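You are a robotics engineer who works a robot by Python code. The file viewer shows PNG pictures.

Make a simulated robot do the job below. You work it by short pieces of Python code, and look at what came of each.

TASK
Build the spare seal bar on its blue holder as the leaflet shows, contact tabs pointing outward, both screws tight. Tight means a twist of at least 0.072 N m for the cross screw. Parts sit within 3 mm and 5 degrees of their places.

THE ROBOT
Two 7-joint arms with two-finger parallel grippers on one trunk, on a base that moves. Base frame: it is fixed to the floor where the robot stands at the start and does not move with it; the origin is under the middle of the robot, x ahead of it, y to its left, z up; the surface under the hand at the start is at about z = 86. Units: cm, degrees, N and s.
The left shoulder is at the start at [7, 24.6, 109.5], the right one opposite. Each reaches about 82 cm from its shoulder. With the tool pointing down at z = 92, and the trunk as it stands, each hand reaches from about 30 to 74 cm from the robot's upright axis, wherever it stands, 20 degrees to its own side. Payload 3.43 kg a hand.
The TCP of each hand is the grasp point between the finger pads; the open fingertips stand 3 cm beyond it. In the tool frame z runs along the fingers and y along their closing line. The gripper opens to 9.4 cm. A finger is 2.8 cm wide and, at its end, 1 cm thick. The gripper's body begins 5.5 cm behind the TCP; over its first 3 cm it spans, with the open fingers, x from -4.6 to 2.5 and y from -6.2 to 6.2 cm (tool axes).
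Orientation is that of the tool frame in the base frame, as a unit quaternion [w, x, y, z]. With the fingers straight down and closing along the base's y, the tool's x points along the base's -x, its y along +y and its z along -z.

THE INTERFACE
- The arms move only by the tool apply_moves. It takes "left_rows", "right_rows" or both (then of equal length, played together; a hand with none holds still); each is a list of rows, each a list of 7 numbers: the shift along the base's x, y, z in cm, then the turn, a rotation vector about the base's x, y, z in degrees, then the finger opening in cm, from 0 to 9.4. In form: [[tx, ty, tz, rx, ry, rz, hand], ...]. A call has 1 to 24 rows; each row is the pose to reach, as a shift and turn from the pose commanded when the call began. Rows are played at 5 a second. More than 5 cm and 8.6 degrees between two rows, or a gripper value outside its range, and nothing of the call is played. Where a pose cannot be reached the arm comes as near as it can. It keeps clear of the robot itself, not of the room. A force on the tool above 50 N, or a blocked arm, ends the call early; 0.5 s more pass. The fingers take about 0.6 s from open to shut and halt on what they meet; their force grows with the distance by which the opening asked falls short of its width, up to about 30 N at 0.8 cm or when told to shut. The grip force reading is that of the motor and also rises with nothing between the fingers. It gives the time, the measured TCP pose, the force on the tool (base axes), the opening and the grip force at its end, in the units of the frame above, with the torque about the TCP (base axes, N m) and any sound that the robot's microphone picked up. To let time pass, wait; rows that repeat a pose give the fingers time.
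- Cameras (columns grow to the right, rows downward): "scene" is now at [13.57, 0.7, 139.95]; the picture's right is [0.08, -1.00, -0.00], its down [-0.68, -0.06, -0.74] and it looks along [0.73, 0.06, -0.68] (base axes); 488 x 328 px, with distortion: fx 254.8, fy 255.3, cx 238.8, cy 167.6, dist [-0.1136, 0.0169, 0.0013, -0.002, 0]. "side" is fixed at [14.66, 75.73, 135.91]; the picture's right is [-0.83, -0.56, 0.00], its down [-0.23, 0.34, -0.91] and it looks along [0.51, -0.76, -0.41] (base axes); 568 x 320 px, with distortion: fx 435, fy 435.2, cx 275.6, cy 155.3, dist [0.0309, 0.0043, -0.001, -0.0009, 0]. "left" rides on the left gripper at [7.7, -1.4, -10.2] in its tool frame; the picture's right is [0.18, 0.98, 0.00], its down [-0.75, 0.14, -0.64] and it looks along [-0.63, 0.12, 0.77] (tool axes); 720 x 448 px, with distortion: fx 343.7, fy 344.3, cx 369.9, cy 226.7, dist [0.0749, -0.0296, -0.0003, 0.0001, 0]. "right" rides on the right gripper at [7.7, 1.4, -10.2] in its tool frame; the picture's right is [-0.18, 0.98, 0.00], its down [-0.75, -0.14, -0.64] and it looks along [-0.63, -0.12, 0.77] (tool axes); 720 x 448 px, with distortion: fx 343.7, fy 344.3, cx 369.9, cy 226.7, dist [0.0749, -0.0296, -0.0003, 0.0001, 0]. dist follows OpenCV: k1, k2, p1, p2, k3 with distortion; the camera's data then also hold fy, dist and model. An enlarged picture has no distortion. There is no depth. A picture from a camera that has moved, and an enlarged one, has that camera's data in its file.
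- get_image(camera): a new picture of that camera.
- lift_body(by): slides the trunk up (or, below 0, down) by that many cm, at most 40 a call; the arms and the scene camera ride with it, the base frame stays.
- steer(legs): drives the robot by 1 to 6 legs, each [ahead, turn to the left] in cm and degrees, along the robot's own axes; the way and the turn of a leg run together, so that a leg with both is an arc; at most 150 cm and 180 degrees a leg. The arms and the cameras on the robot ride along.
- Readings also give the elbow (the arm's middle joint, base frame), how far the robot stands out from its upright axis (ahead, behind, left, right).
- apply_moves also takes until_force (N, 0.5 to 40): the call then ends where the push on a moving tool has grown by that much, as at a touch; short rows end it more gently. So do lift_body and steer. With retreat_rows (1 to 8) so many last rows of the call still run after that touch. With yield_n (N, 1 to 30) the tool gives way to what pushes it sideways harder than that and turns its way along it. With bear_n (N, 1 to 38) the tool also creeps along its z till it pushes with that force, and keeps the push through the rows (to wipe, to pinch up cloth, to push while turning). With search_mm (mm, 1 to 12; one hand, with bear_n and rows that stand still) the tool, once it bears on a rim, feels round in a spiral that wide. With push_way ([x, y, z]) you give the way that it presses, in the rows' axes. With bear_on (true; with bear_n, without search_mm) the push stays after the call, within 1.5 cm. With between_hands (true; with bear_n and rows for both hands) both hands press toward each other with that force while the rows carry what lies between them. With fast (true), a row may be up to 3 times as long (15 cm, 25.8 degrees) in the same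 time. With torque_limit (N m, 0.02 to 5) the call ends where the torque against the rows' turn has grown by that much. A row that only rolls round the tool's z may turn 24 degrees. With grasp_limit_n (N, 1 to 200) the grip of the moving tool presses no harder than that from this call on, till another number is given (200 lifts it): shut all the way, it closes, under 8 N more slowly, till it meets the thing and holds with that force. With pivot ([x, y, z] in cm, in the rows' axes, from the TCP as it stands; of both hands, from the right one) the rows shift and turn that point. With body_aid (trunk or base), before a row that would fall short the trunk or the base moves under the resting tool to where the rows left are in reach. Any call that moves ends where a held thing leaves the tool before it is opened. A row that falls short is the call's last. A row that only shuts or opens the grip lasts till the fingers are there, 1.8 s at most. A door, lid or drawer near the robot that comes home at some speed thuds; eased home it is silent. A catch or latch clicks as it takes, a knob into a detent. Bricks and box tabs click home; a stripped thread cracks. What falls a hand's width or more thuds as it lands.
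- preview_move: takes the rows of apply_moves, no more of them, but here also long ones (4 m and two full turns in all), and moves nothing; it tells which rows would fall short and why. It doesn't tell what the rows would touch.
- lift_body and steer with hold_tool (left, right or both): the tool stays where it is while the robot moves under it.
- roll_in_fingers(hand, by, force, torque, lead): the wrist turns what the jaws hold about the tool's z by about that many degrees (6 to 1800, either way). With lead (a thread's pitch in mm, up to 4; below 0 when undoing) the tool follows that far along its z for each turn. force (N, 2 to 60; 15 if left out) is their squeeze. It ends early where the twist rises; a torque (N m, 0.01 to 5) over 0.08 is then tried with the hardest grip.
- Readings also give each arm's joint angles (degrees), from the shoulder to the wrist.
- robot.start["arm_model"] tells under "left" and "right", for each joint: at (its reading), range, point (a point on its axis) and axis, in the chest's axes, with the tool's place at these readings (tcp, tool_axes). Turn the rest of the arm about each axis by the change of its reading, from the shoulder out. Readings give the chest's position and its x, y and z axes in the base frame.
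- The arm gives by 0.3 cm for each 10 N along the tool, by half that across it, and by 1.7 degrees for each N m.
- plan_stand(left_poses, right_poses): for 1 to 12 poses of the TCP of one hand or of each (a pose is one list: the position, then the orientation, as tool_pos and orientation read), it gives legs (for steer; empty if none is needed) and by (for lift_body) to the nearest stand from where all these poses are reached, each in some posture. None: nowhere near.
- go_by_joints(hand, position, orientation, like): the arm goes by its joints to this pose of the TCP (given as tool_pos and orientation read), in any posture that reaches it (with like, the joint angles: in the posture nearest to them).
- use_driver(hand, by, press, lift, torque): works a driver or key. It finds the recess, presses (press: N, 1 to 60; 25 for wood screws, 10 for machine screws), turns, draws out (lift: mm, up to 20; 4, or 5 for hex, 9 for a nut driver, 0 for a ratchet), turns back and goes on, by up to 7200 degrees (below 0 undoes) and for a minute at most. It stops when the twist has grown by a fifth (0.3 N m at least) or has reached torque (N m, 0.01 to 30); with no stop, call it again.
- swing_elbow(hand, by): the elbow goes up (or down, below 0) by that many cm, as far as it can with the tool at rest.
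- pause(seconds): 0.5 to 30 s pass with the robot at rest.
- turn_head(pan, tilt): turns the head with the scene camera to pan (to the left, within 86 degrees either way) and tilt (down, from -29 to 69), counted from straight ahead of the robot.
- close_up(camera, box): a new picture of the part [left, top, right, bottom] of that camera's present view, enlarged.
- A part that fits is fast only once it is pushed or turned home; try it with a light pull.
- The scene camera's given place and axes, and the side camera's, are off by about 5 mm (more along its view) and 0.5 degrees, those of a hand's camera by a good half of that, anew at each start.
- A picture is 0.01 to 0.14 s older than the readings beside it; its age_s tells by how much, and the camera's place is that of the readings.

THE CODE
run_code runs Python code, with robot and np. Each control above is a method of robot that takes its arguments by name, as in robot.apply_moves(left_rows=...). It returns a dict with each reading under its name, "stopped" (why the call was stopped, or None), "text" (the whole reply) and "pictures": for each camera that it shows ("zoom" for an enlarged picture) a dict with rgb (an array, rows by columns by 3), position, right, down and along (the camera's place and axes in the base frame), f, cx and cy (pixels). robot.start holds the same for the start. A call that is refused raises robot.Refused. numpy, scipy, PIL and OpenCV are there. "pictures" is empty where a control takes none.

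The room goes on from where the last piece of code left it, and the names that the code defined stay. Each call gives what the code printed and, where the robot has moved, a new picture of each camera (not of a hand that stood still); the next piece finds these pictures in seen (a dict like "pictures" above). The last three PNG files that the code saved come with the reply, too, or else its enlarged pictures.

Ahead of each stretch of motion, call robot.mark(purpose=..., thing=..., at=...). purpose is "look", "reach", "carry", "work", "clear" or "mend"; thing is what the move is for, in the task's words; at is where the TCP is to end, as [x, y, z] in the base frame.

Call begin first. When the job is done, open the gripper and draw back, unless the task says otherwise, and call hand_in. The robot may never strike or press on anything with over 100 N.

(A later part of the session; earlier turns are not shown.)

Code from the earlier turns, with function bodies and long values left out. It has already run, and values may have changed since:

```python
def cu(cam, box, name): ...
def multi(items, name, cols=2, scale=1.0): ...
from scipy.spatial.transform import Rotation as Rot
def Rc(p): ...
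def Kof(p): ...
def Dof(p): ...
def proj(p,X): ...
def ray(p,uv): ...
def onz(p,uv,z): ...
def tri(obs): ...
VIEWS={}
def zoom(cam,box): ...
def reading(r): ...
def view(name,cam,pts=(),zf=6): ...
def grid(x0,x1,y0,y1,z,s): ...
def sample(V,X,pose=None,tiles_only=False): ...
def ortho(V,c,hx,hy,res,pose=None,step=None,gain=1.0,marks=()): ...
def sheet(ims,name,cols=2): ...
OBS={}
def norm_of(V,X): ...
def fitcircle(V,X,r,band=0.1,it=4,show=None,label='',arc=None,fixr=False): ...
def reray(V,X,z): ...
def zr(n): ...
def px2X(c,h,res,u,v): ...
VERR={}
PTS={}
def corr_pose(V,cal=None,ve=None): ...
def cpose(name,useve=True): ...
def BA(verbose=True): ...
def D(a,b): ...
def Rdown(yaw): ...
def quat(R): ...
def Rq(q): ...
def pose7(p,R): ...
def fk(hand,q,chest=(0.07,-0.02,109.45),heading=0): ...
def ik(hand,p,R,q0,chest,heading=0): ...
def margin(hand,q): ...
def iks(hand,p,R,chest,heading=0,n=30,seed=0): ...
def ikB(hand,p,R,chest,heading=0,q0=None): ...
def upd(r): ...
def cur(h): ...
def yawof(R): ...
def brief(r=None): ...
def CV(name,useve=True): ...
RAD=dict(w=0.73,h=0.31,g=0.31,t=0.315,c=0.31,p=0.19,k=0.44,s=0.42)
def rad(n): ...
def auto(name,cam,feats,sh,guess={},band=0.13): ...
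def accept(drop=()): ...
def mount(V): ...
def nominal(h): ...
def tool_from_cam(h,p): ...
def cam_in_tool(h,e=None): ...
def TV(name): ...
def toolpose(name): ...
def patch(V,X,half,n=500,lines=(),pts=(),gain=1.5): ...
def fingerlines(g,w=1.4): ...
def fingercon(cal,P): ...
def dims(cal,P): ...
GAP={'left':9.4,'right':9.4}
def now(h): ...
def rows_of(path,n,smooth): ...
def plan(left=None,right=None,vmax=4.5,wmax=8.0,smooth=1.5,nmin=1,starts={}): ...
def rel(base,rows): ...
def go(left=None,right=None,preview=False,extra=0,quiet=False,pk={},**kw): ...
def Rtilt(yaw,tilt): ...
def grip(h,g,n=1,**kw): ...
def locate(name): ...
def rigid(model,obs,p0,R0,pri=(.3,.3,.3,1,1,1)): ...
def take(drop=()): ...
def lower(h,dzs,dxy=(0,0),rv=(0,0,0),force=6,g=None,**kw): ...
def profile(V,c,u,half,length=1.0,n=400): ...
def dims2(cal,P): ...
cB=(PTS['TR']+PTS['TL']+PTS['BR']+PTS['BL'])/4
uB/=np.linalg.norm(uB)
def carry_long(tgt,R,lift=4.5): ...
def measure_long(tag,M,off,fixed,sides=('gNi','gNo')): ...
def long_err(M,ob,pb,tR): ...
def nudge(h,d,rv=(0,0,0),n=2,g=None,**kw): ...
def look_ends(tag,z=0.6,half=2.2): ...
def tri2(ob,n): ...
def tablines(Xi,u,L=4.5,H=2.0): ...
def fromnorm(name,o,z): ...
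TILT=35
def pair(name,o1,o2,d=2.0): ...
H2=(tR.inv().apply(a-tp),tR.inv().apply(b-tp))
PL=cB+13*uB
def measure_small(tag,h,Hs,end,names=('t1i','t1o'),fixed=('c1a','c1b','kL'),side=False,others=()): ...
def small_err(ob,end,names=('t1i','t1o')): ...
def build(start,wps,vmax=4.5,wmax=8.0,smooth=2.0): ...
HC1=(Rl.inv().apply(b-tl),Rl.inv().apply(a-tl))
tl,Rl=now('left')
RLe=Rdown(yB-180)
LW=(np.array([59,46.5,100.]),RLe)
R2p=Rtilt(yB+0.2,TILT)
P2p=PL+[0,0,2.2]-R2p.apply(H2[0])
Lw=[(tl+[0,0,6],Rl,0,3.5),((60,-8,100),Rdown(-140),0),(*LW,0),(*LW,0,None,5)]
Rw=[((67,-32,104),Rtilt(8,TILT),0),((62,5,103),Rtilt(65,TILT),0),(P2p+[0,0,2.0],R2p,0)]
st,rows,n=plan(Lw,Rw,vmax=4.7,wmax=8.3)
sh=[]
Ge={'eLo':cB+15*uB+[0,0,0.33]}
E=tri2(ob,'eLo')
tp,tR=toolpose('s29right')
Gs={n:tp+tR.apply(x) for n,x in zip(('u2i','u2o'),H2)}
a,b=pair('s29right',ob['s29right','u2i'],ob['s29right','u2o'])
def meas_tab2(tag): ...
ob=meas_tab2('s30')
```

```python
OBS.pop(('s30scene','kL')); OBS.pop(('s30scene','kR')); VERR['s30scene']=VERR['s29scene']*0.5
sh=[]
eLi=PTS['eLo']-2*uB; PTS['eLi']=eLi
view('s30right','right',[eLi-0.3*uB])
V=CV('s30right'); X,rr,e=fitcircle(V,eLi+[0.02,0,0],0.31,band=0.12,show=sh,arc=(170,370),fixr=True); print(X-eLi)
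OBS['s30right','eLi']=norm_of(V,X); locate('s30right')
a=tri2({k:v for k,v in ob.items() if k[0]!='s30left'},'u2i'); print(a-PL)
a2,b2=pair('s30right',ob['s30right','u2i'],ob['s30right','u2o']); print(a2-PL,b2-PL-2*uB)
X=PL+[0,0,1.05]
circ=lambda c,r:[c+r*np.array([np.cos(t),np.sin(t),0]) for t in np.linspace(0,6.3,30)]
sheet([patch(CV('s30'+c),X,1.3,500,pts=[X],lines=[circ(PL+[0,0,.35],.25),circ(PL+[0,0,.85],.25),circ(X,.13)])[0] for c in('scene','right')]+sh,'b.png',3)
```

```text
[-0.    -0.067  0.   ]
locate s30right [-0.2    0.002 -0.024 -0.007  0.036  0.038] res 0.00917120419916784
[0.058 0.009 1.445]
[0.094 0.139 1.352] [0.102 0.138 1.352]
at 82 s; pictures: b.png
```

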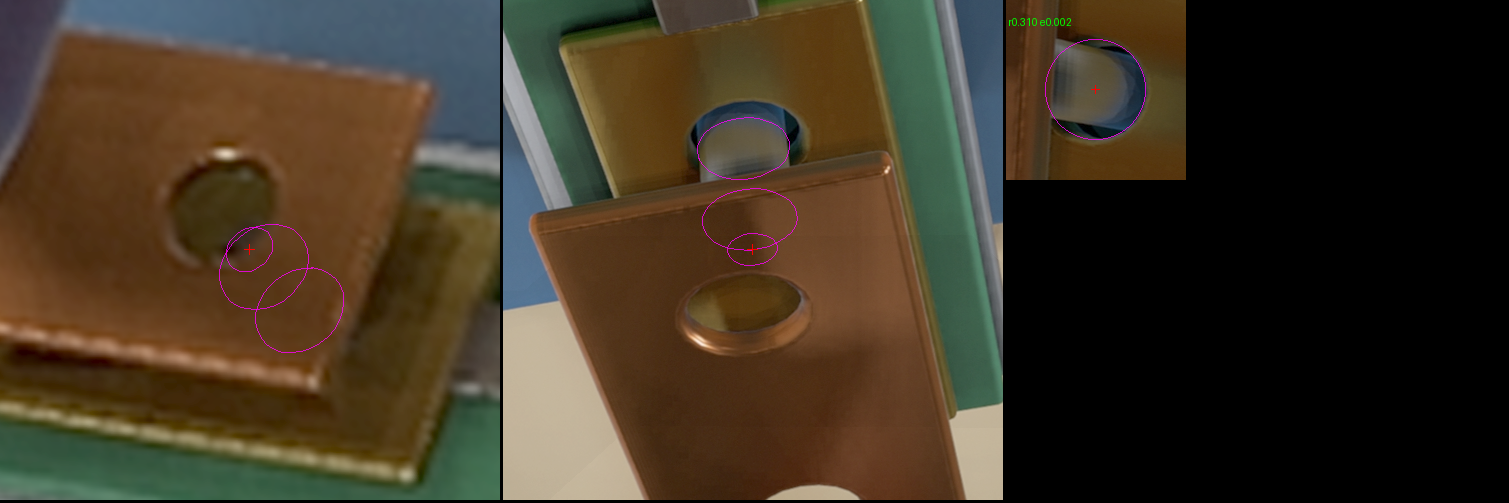

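```python
r=lower('right',[0.2,0.4,0.6,0.75,0.87,0.97],dxy=(-0.07,-0.04),force=3)
ob=meas_tab2('s31')
```

```text
t 83.7 stopped None
  left [58.86, 46.4, 100.04] yaw -93.56 z [ 0.004  0.001 -1.   ] gap 2.48 grip 15.0 F [-0.8, 0.1, -0.8] T [-0.03, -0.03, 0.02] q [141.3, 101.3, 59.7, 117.4, -30.1, -146.2, -16.1]
  right [59.22, 31.84, 93.74] yaw 86.75 z [ 0.034  0.575 -0.818] gap 1.14 grip 13.7 F [0.0, 0.7, 0.2] T [0.0, 0.03, -0.06] q [104.2, -20.5, 76.9, 71.3, -59.9, -49.5, 15.4]
   ["right joints allow a turn about the tool's z of: [40.0, -190.0]"]
   cam-based [59.207 31.948 93.881] yaw 86.53 [ 0.038  0.573 -0.819]
s31scene kR [56.98  -2.422 86.688] d [ 0.032 -0.011] r 0.413 e 0.009
s31scene kL [59.267 34.849 86.687] d [-0.008 -0.063] r 0.489 e 0.021
locate s31scene [-0.025 -0.011  0.04   0.044  0.015 -0.031] res 0.006136707115402907
s31left kL [59.322 35.005 86.687] d [0.046 0.093] r 0.449 e 0.011
locate s31left [-0.03  -0.034  0.027 -0.047  0.023 -0.022] res 0.0032404597712634847
s31scene u2i [59.18  29.491 90.317] d [0.333 0.168] r 0.270 e 0.016
s31scene u2o [59.096 30.813 90.322] d [ 0.116 -0.507] r 0.355 e 0.019
s31right u2i [58.913 29.645 90.317] d [0.067 0.322] r 0.309 e 0.021
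s31right u2o [58.994 31.313 90.322] d [ 0.014 -0.006] r 0.293 e 0.008
s31left u2i [58.797 29.808 90.317] d [-0.05   0.484] r 0.299 e 0.016
s31left u2o [59.09  31.129 90.322] d [ 0.111 -0.19 ] r 0.308 e 0.011
at 84 s; pictures: scene, right, side, a.png, b.png
```

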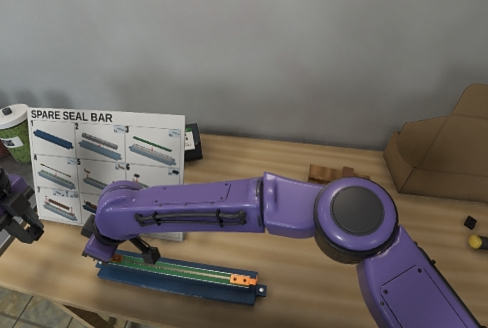

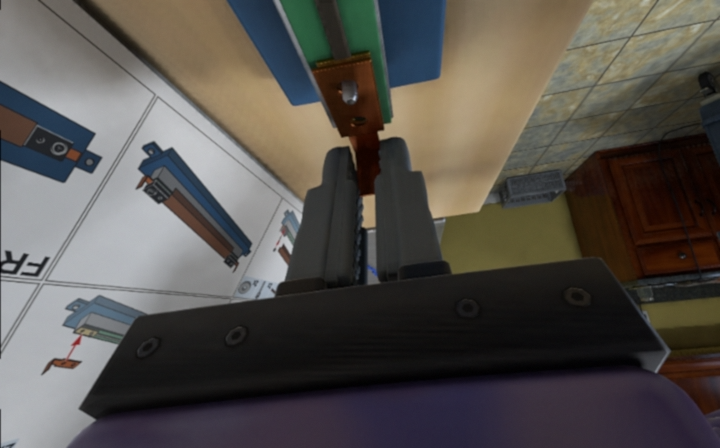

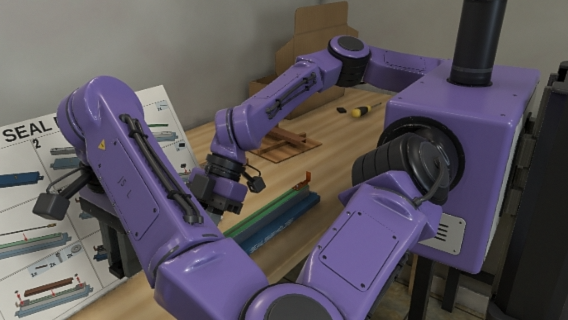

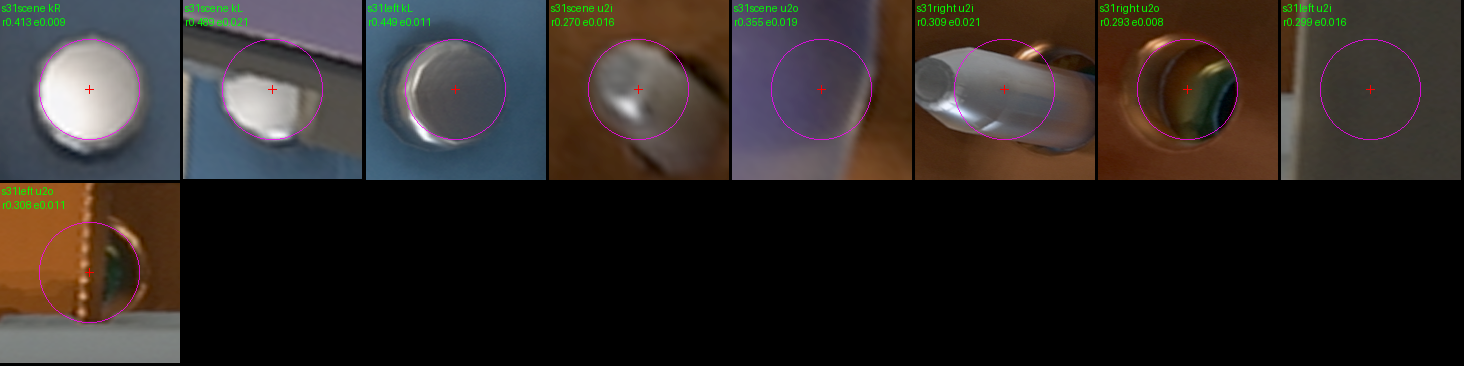

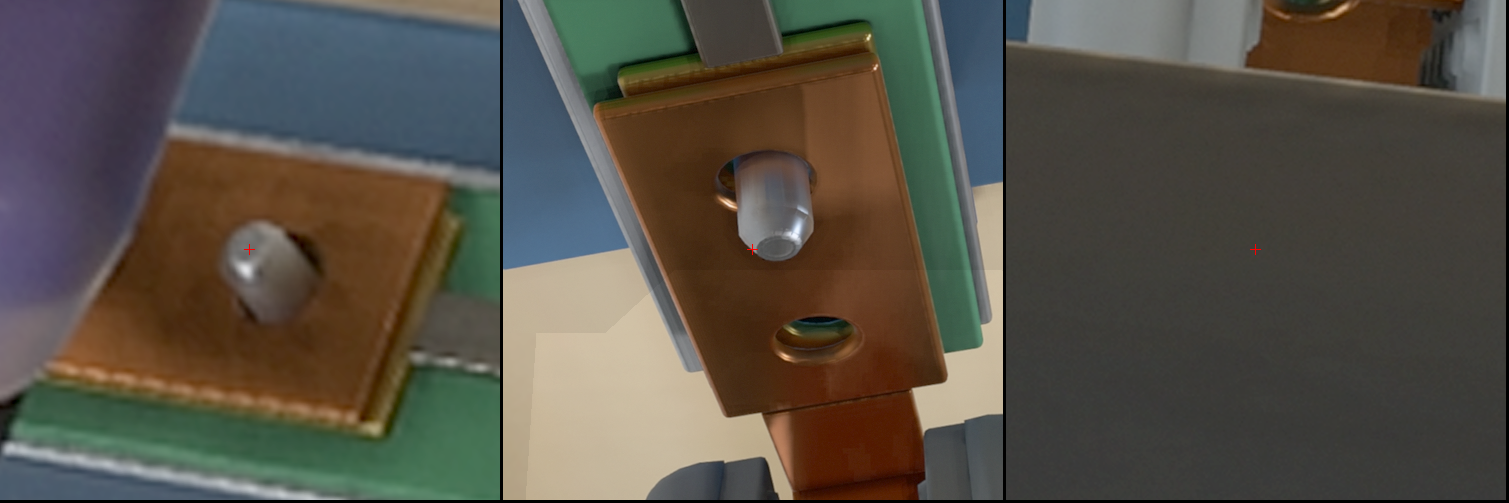

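```python
for k in [('s31scene','kL'),('s31scene','kR')]: OBS.pop(k)
r=lower('right',[0.07,0.14],dxy=(-0.04,0),force=3)
robot.mark(purpose='clear',thing='contact tab',at=[59.2,30,99])
r=grip('right',2.6)
X=PL+uB+[0,0,0.45]
view('s32right','right',[X-2*uB,X,X+2*uB]); VERR['s32right']=VERR['s30right'].copy()
sheet([patch(CV('s32right'),X,2.2,700)[0],ortho(CV('s32right'),X,2,3,0.007)],'a.png')
```

```text
t 84.4 stopped None
  left [58.84, 46.4, 100.05] yaw -93.56 z [ 0.004  0.001 -1.   ] gap 2.48 grip 15.1 F [-0.1, -0.7, 0.5] T [0.01, 0.01, -0.02] q [141.3, 101.3, 59.7, 117.4, -30.1, -146.2, -16.1]
  right [59.22, 31.79, 93.71] yaw 86.64 z [ 0.036  0.576 -0.817] gap 1.14 grip 13.5 F [-0.4, 1.3, 2.4] T [0.04, 0.03, -0.01] q [104.2, -20.4, 76.8, 71.4, -60.0, -49.3, 15.3]
   ["right joints allow a turn about the tool's z of: [40.0, -190.0]"]
   cam-based [59.417 31.949 93.754] yaw 86.60 [ 0.036  0.577 -0.816]
t 85.0 stopped None
  left [58.86, 46.4, 100.03] yaw -93.56 z [ 0.003 -0.    -1.   ] gap 2.48 grip 15.3 F [0.2, -0.1, -0.5] T [-0.01, 0.05, 0.01] q [141.3, 101.3, 59.7, 117.4, -30.1, -146.2, -16.1]
  right [59.35, 31.93, 93.57] yaw 86.75 z [ 0.034  0.575 -0.818] gap 2.61 grip 0.0 F [1.2, -0.4, 0.8] T [0.0, 0.02, -0.02] q [104.1, -20.4, 76.7, 71.4, -60.1, -49.1, 15.3]
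   ["right joints allow a turn about the tool's z of: [40.0, -190.0]"]
at 85 s; pictures: scene, right, side, a.png
```

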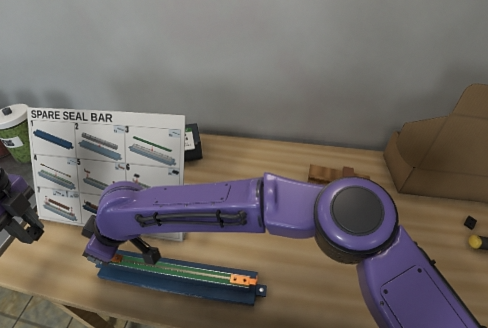

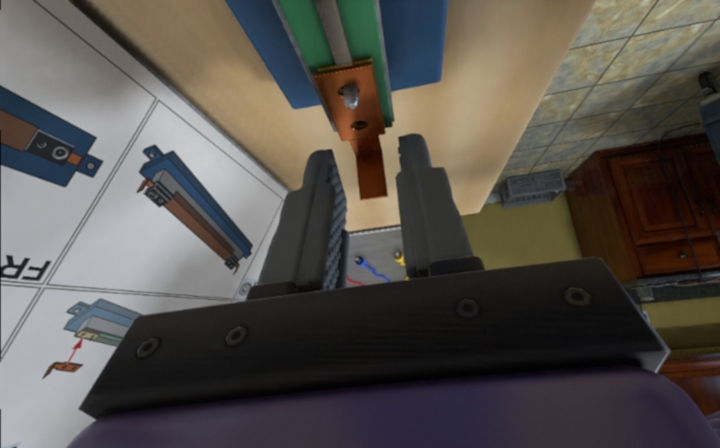

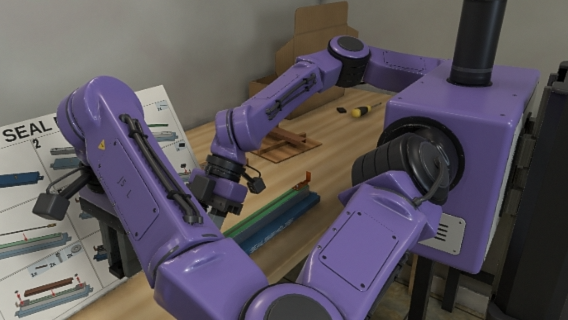

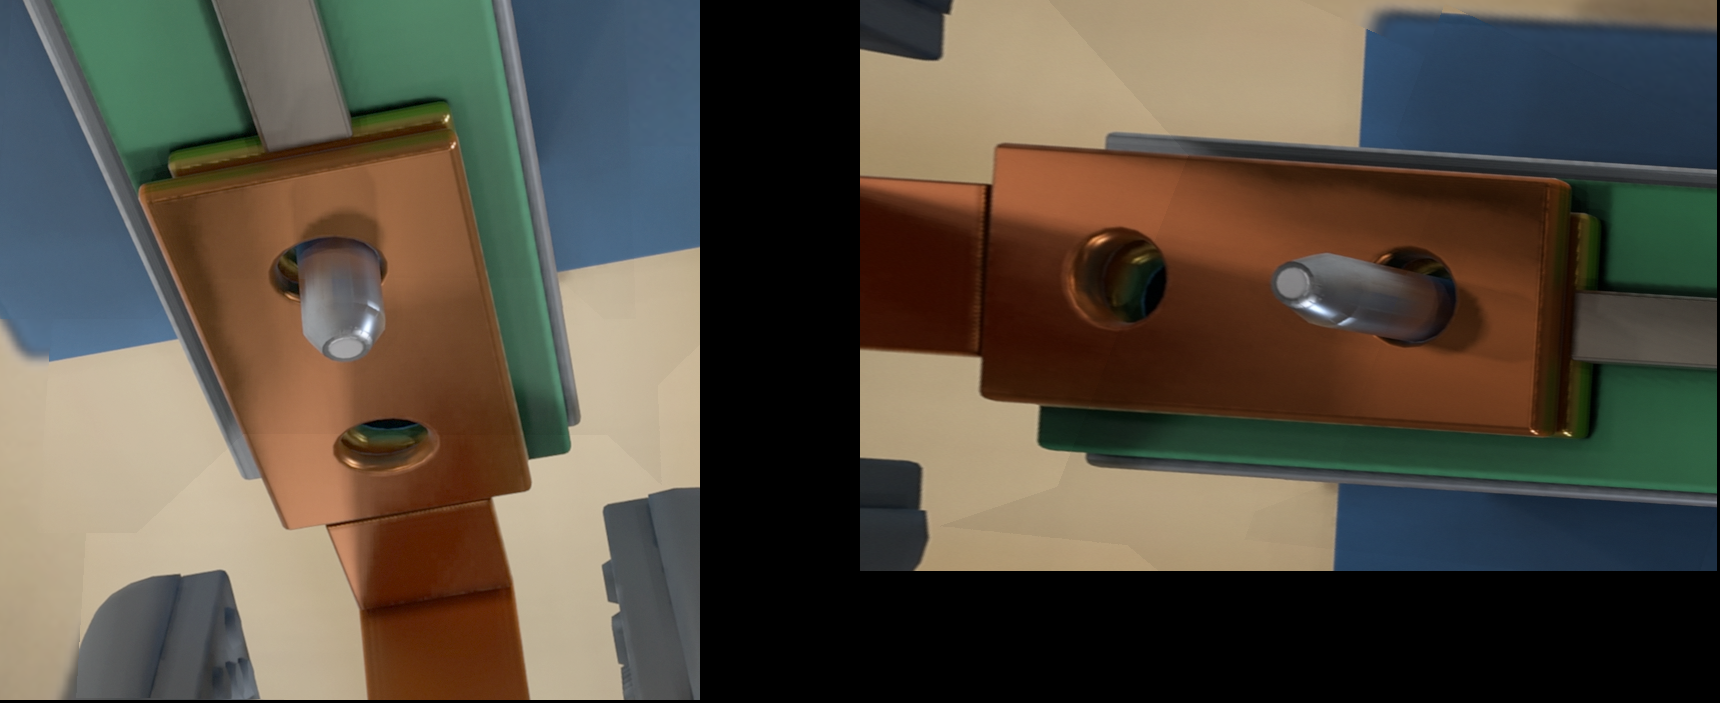

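```python
view('s32scene','scene',[(77.5,-61.5,86.8),(71,-58,87.3)])
ims=[ortho(CV(n),(74.5,-62,86.75),7,8,0.02,step=1,gain=1.6) for n in('s2right','s32scene','s0right')]
sheet(ims,'a.png',2)
```

```text
at 85 s; pictures: a.png
```

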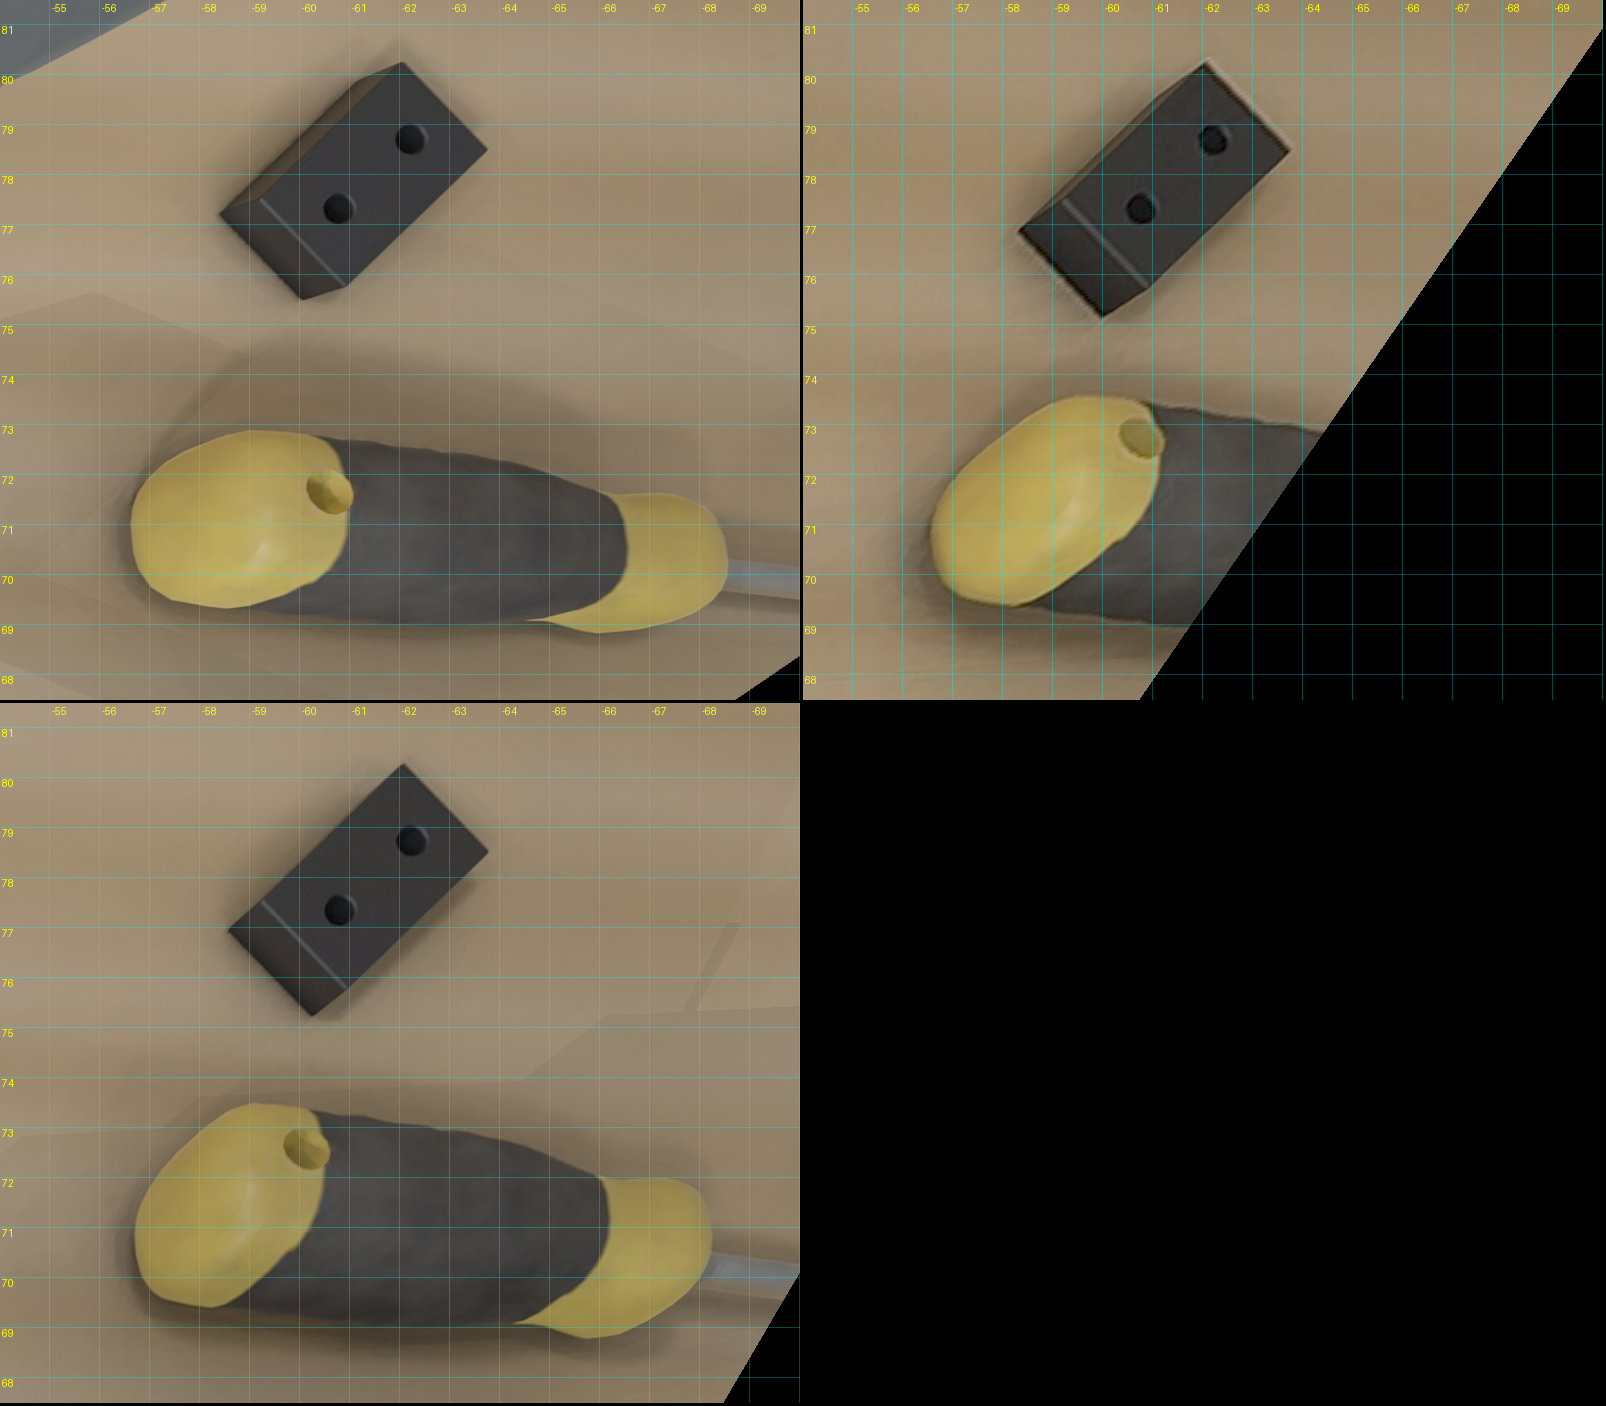

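```python
c2a=np.array([77.32,-60.78,86.75]); c2b=np.array([78.70,-62.23,86.75]); c2=(c2a+c2b)/2; yc2=np.degrees(np.arctan2(*(c2b-c2a)[[1,0]])); print(c2,yc2)
tl,Rl=now('left'); tp,tR=now('right')
PC1=PL+[0,0,2.85]-RLe.apply(HC1[0]); print(PC1)
Lw=[(tl,Rl,0,None,9),(PC1+[0,0.3,3.2],RLe,0,3.0),(PC1,RLe,0,1.2)]
Rw=[(tp+[0,-1,5.5],tR,2.6,3.5),((65,-5,103),Rtilt(45,20),3.0),((c2[0]-2,c2[1]+2,97.5),Rdown(yc2),3.6),((c2[0],c2[1],92.3),Rdown(yc2),3.6,2.5)]
st,rows=go(Lw,Rw,preview=True)
print([round(np.linalg.norm(a[0]-b[0])) for a,b in zip(rows['left'],rows['right'])])
```

```text
[ 78.01  -61.505  86.75 ] -46.41692117449542
[59.013 30.182 95.116]
27 rows: every row is in reach
[16, 16, 18, 22, 27, 31, 35, 40, 44, 48, 53, 57, 61, 65, 68, 70, 73, 75, 77, 80, 82, 85, 88, 91, 93, 93, 94]
at 85 s; pictures: scene, side
```

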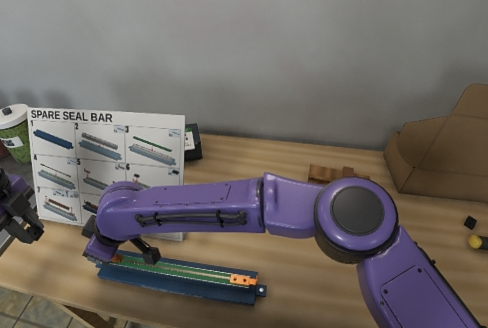

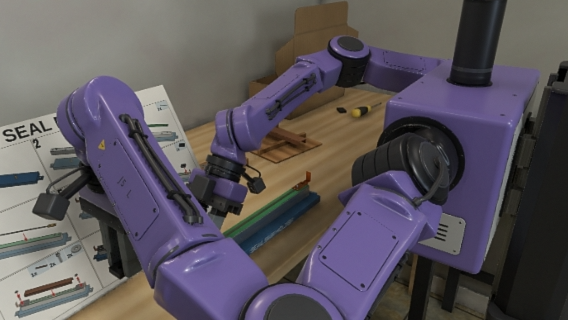

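```python
Lw=[(tl,Rl,0,None,7),(PC1+[0,0.3,3.2],RLe,0,3.0),(PC1,RLe,0,1.2)]
Rw=[(tp+[0,-1,5.5],tR,2.6,3.5),((65,-5,103),Rtilt(45,20),3.0),((c2[0]-2.5,c2[1]+2.5,98),Rdown(yc2),3.6)]
st,rows,n=plan(Lw,Rw,vmax=4.7); print(n); assert n<=24
robot.mark(purpose='carry',thing='black clamp',at=[float(PC1[0]),float(PC1[1]),93.5])
r=go(Lw,Rw,pk=dict(vmax=4.7))
```

```text
23
t 90.3 stopped None
  left [59.41, 30.09, 95.28] yaw -94.05 z [-0.003 -0.003 -1.   ] gap 2.48 grip 15.1 F [0.6, -0.8, 0.2] T [-0.03, 0.01, -0.01] q [135.1, 82.2, 52.2, 132.1, -44.6, -111.5, -9.7]
  right [75.57, -59.33, 97.82] yaw -46.26 z [ 0.002  0.004 -1.   ] gap 3.54 grip 0.1 F [0.0, 0.2, 0.4] T [0.04, 0.04, 0.04] q [130.0, 57.6, 32.1, 54.6, -28.8, -101.7, 62.8]
   ["left joints allow a turn about the tool's z of: [160.0, -180.0]", "right joints allow a turn about the tool's z of: [140.0, -250.0]"]
   left 23 rows; at [59.356 30.204 95.12 ] yaw -93.97 miss [0.343 0.022 0.005] [-0.317  0.165 -0.281]
   right 23 rows; at [ 75.635 -59.235  98.031] yaw -46.27 miss [ 0.125 -0.23   0.031] [ 0.048 -0.218  0.147]
at 90 s; pictures: scene, right, left, side
```

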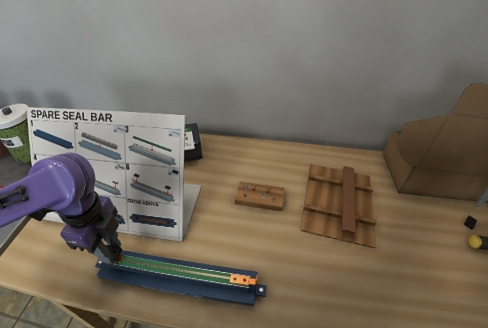

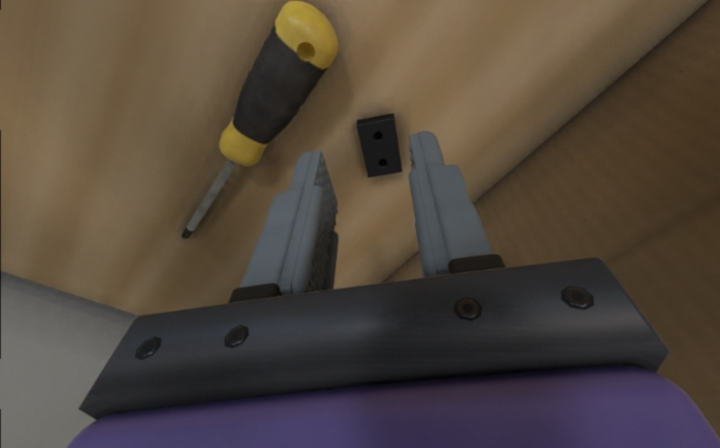

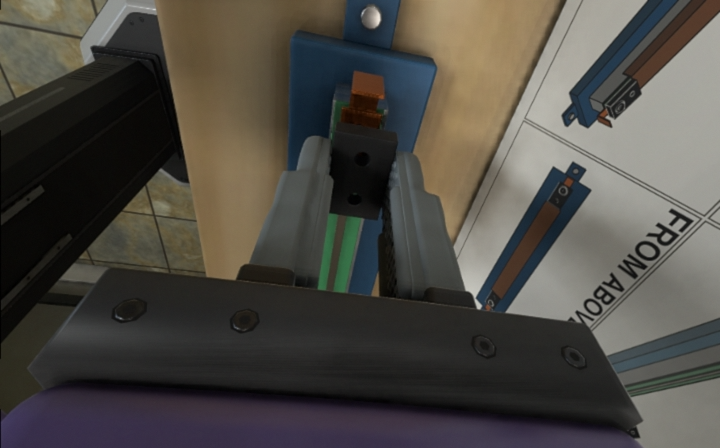

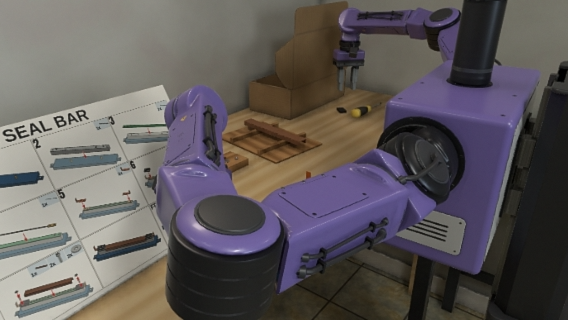

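```python
def lateral(name,along=(10.5,8,6)):
    """ribbon and bar edges seen beyond the fingers"""
    out=[]
    for a in along:
        X=cB+a*uB+[0,0,0.0]; view(name,VIEWS[name]['cam'],[X]); out.append((a,profile(CV(name),X,uB,1.6,0.6,640)))
    return out
sh=[]
auto('s33left','left',['kL'],sh); accept(); locate('s33left')
tl,Rl=toolpose('s33left'); Gs={n:tl+Rl.apply(x) for n,x in zip(('c1b','c1a'),HC1)}
auto('s33left','left',list(Gs),sh,Gs); ob=take()
a,b=pair('s33left',ob['s33left','c1b'],ob['s33left','c1a']); print('inner',a-PL,'outer',b-PL-2*uB,Rl.inv().apply(a-tl))
for x in lateral('s33left'): print(x)
auto('s33scene','scene',['kR','w1','w2'],sh); accept(); locate('s33scene')
view('s33scene','scene',[a,b])
auto('s33right','right',['c2a','c2b'],sh,{'c2a':c2a,'c2b':c2b}); ob=take()
a2,b2=pair('s33right',ob['s33right','c2a'],ob['s33right','c2b']); print(a2,b2)
view('s33right','right',[(70.8-0.1*k,-57.5-k,87.3) for k in np.arange(0,20,1.5)])
sheet(sh,'a.png',8)
circ=lambda c,r:[c+r*np.array([np.cos(t),np.sin(t),0]) for t in np.linspace(0,6.3,30)]
sheet([patch(CV('s33scene'),(a+b)/2-[0,0,1],3.5,600,lines=[circ(a,.31),circ(b,.31)])[0]],'b.png')
```

```text
s33left kL [59.322 35.016 86.687] d [0.046 0.104] r 0.411 e 0.006
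locate s33left [-0.036 -0.082  0.011 -0.049  0.023 -0.005] res 0.004712364494412978
s33left c1b [59.237 29.142 92.77 ] d [0.005 0.018] r 0.312 e 0.006
s33left c1a [59.378 31.13  92.758] d [-0.001  0.011] r 0.309 e 0.004
inner [ 0.295 -0.068  2.875] outer [ 0.307 -0.069  2.875] [-0.962 -0.004  2.378]
(10.5, [(0.734, 1.66)])
(8, [(-1.274, 1.06), (-1.094, 0.37), (-1.069, 0.23), (-0.373, 0.24), (-0.278, 0.24), (0.228, 0.53), (0.754, 0.45)])
(6, [(-1.269, 0.96), (-1.089, 0.29), (-0.378, 0.22), (-0.278, 0.24), (0.228, 0.32), (0.764, 0.56)])
s33scene kR [56.918 -2.429 86.688] d [-0.03  -0.017] r 0.440 e 0.011
s33scene w1 [85.076  3.121 88.028] d [-0.029 -0.002] r 0.752 e 0.013
s33scene w2 [82.111 -2.419 88.027] d [-0.019 -0.011] r 0.754 e 0.008
locate s33scene [ 0.023  0.006 -0.012  0.015 -0.009 -0.016] res 0.004444475645315072
s33right c2a [ 77.316 -60.847  86.75 ] d [-0.004 -0.067] r 0.308 e 0.004
s33right c2b [ 78.721 -62.295  86.75 ] d [ 0.021 -0.065] r 0.302 e 0.003
[ 77.263 -60.775  86.939] [ 78.656 -62.211  86.939]
at 90 s; pictures: a.png, b.png
```

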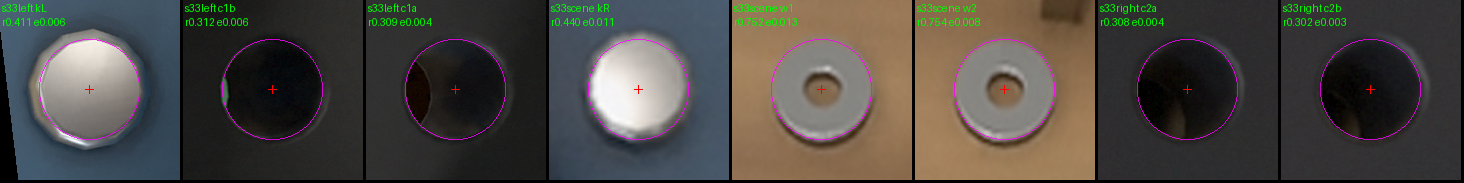

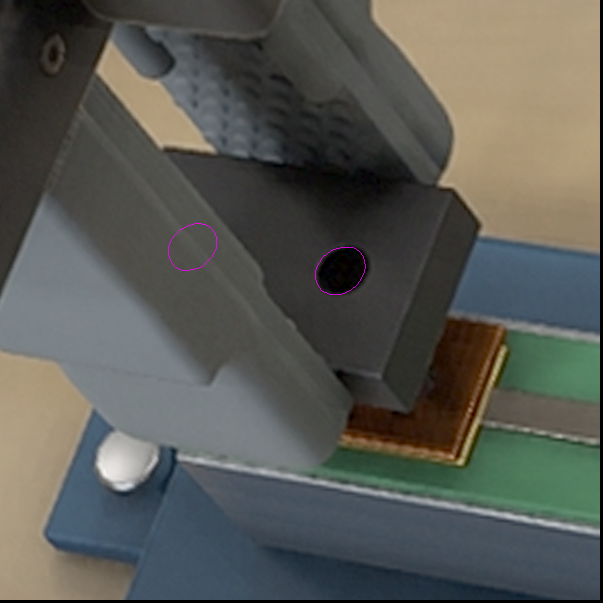

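```python
tp,tR=toolpose('s33right'); c2=(a2+b2)/2; yc2=np.degrees(np.arctan2(*(b2-a2)[[1,0]])); zc=86.87-0.8+0.17+3.05
Rw=[((c2[0],c2[1],zc+3.5),Rdown(yc2),3.6,2.5),((c2[0],c2[1],zc+0.8),Rdown(yc2),3.6,1.5),((c2[0],c2[1],zc),Rdown(yc2),3.6,0.6)]
Lw=[(tl+[-0.295,0.07,-0.8],Rot.from_rotvec(np.radians([0.2,-0.1,0.3]))*Rl,0)]
r=go(Lw,Rw,pk=dict(starts={'left':(tl,Rl),'right':(tp,tR)}))
def meas_clampL(tag):
    sh=[]
    auto(tag+'left','left',['kL'],sh); accept(); locate(tag+'left')
    tl,Rl=toolpose(tag+'left'); Gs={n:tl+Rl.apply(x) for n,x in zip(('c1b','c1a'),HC1)}
    auto(tag+'left','left',list(Gs),sh,Gs); auto(tag+'scene','scene',['c1b'],sh,Gs); ob=take()
    a,b=pair(tag+'left',ob[tag+'left','c1b'],ob[tag+'left','c1a']); print('inner',a-PL,'outer',b-PL-2*uB,Rl.inv().apply(a-tl),'tri',tri2(ob,'c1b')-PL)
    return sh
sh=meas_clampL('s34')
auto('s34right','right',['c2a','c2b'],sh,{'c2a':a2,'c2b':b2}); ob=take()
a2,b2=pair('s34right',ob['s34right','c2a'],ob['s34right','c2b']); tp,tR=toolpose('s34right'); print(a2,b2,tR.inv().apply(a2-tp),tR.inv().apply(b2-tp))
sheet(sh,'a.png',8)
```

```text
t 92.2 stopped None
  left [59.21, 30.05, 94.58] yaw -93.49 z [-0.004  0.002 -1.   ] gap 2.48 grip 15.1 F [-0.4, 0.3, -0.5] T [-0.03, -0.02, -0.01] q [134.4, 82.4, 51.5, 132.7, -46.4, -110.7, -9.3]
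  right [77.97, -61.63, 89.34] yaw -45.79 z [-0.006  0.    -1.   ] gap 3.54 grip 0.1 F [-0.1, 0.6, 0.5] T [-0.02, 0.04, 0.02] q [108.2, 50.4, 35.2, 36.0, -21.9, -93.3, 49.2]
   ["left joints allow a turn about the tool's z of: [160.0, -180.0]", "right joints allow a turn about the tool's z of: [130.0, -230.0]"]
   left 8 rows; at [59.195 30.14  94.256] yaw -93.51 miss [ 0.175 -0.044 -0.082] [0.403 0.041 0.168]
   right 8 rows; at [ 77.929 -61.514  89.367] yaw -45.88 miss [-0.031 -0.021  0.077] [ 0.115  0.402 -0.027]
s34left kL [59.321 34.921 86.687] d [0.045 0.01 ] r 0.410 e 0.006
locate s34left [-0.036 -0.007  0.    -0.005  0.022 -0.004] res 0.002871599108300318
s34left c1b [59.087 29.181 91.879] d [0.006 0.015] r 0.310 e 0.008
s34left c1a [59.211 31.172 91.887] d [-0.002  0.01 ] r 0.309 e 0.004
s34scene c1b [59.096 29.22  91.879] d [0.015 0.054] r 0.312 e 0.005
inner [ 0.147 -0.071  1.923] outer [ 0.143 -0.071  1.923] [-1.007  0.002  2.438] tri [ 0.142 -0.005  2.016]
s34right c2a [ 77.152 -60.671  86.939] d [-0.11   0.104] r 0.307 e 0.006
s34right c2b [ 78.526 -62.088  86.939] d [-0.129  0.122] r 0.297 e 0.003
[ 77.199 -60.746  86.77 ] [ 78.591 -62.182  86.77 ] [1.043 0.02  2.603] [-0.957  0.02   2.59 ]
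at 92 s; pictures: scene, right, left, side, a.png
```

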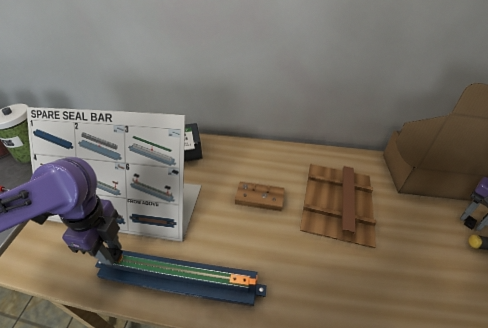

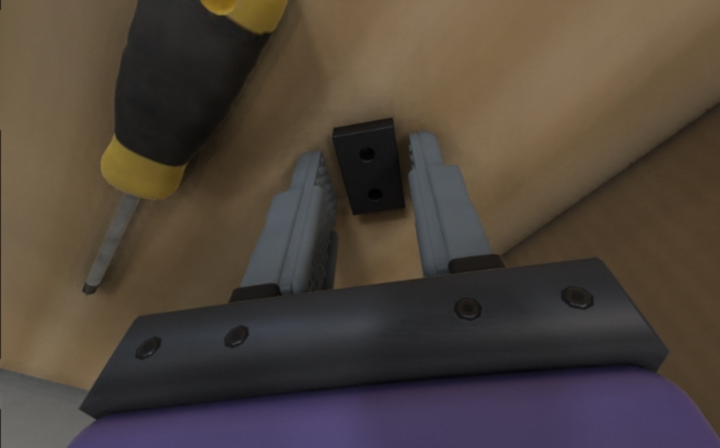

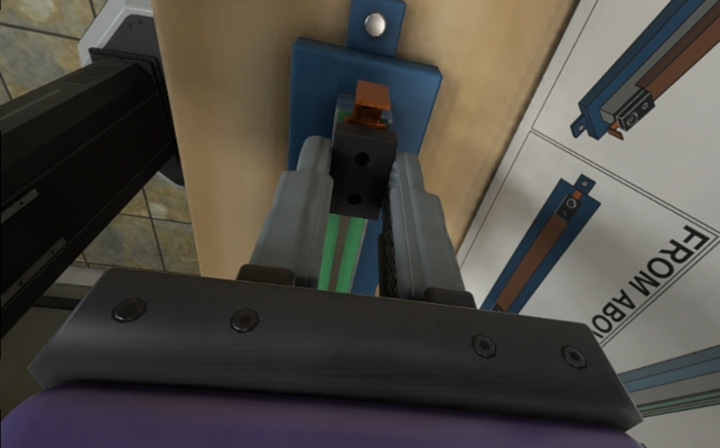

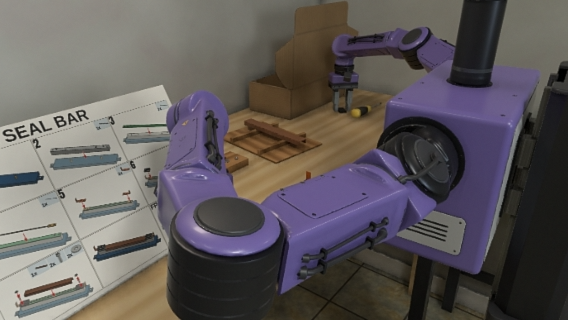

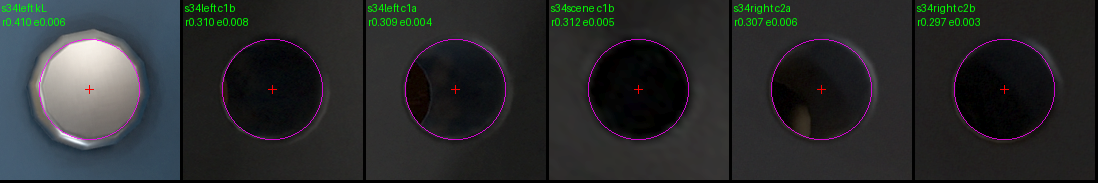

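```python
r=upd(robot.apply_moves(left_rows=[[-0.14,0.02,-0.04,0,0,0,0]]*2,right_rows=[[0,0,-0.15,0,0,0,3.6],[0,0,-0.15,0,0,0,0]],grasp_limit_n=15)); GAP['right']=0; brief()
sh=meas_clampL('s35')
auto('s35right','right',['c2a','c2b'],sh,{'c2a':a2,'c2b':b2}); ob=take()
a2,b2=pair('s35right',ob['s35right','c2a'],ob['s35right','c2b']); tp,tR=toolpose('s35right'); HC2=(tR.inv().apply(b2-tp),tR.inv().apply(a2-tp)); print(HC2)
sheet(sh,'a.png',8)
```

```text
t 93.0 stopped None
  left [59.09, 30.08, 94.33] yaw -93.49 z [-0.004  0.002 -1.   ] gap 2.48 grip 15.2 F [0.4, 0.1, 0.0] T [-0.02, -0.02, -0.01] q [134.5, 82.8, 51.4, 133.1, -46.4, -110.9, -9.1]
  right [77.9, -61.59, 89.18] yaw -45.79 z [-0.006  0.    -1.   ] gap 2.48 grip 13.3 F [0.4, -0.6, 0.5] T [0.0, -0.03, 0.01] q [108.2, 50.5, 35.1, 36.5, -22.1, -92.8, 49.2]
   ["left joints allow a turn about the tool's z of: [160.0, -180.0]", "right joints allow a turn about the tool's z of: [130.0, -230.0]"]
s35left kL [59.35  34.96  86.687] d [0.074 0.049] r 0.409 e 0.006
locate s35left [-0.059 -0.038  0.004 -0.024  0.034 -0.007] res 0.0048189821423618075
s35left c1b [58.906 29.161 91.857] d [0.007 0.017] r 0.309 e 0.007
s35left c1a [59.028 31.151 91.862] d [0.    0.011] r 0.307 e 0.003
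s35scene c1b [58.909 29.192 91.857] d [0.01  0.048] r 0.312 e 0.003
inner [-0.034 -0.088  1.906] outer [-0.04  -0.087  1.906] [-1.001  0.003  2.433] tri [-0.04  -0.029  1.987]
s35right c2a [ 77.164 -60.693  86.77 ] d [-0.035  0.053] r 0.311 e 0.005
s35right c2b [ 78.572 -62.122  86.77 ] d [-0.019  0.059] r 0.300 e 0.002
(array([-1.019, -0.018,  2.337]), array([ 0.98 , -0.033,  2.35 ]))
at 93 s; pictures: scene, right, side, a.png
```

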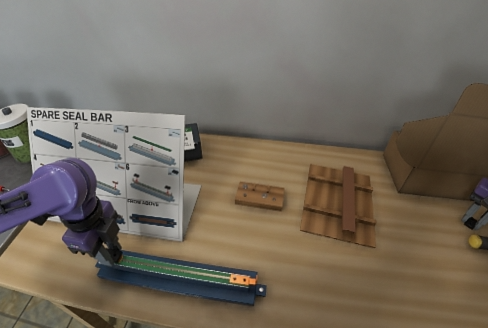

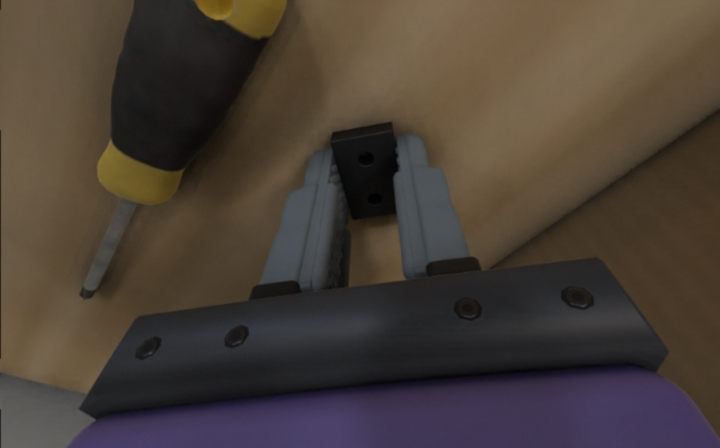

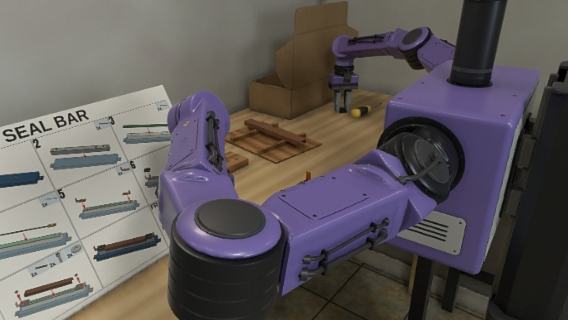

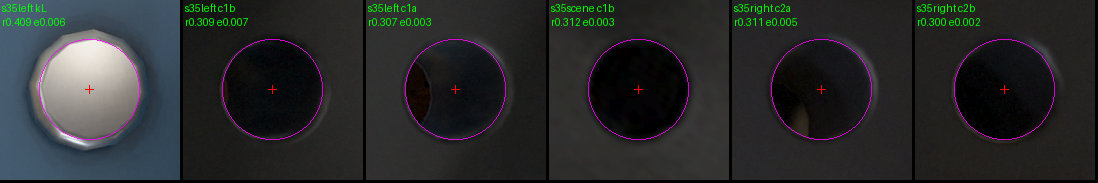

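```python
r=lower('left',[0.17,0.34,0.5,0.62,0.72,0.8],dxy=(0.02,0.04),force=3.5)
sh=meas_clampL('s36'); sheet(sh,'a.png',8)
sheet([patch(CV('s36scene'),PL+[0,0,0.5],2.5,600)[0]],'b.png')
```

```text
t 95.1 stopped stopped in row 6 (left hand): the force on the tool changed by as much as was asked; the commanded pose now lies on the row's line, as far along as the tool got
  left [59.11, 30.2, 93.6] yaw -93.56 z [-0.004  0.002 -1.   ] gap 2.48 grip 14.8 F [0.3, 0.2, 0.8] T [0.03, -0.01, -0.02] q [133.8, 82.8, 50.9, 133.0, -47.9, -109.7, -9.8]
  right [77.92, -61.57, 89.18] yaw -45.79 z [-0.006  0.002 -1.   ] gap 2.48 grip 14.2 F [0.3, -0.5, -0.1] T [-0.01, -0.01, 0.02] q [108.1, 50.4, 35.1, 36.4, -22.0, -92.8, 49.2]
   ["left joints allow a turn about the tool's z of: [160.0, -180.0]", "stopped in row 6 (left hand): the force on the tool changed by as much as was asked; the commanded pose now lies on the row's line, as far along as the tool got"]
   cam-based [59.165 30.264 93.791] yaw -93.46 [-0.005  0.004 -1.   ]
s36left kL [59.402 34.975 86.687] d [0.126 0.064] r 0.415 e 0.006
locate s36left [-0.103 -0.051  0.005 -0.03   0.052 -0.01 ] res 0.007331717174292789
s36left c1b [58.975 29.258 91.422] d [0.004 0.016] r 0.309 e 0.006
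s36left c1a [59.099 31.249 91.43 ] d [-0.001  0.011] r 0.308 e 0.003
s36scene c1b [58.863 29.127 91.422] d [-0.107 -0.116] r 0.319 e 0.009
inner [0.034 0.008 1.469] outer [0.031 0.008 1.469] [-1.005  0.     2.435] tri [ 0.008 -0.018  1.411]
at 95 s; pictures: scene, left, side, a.png, b.png
```

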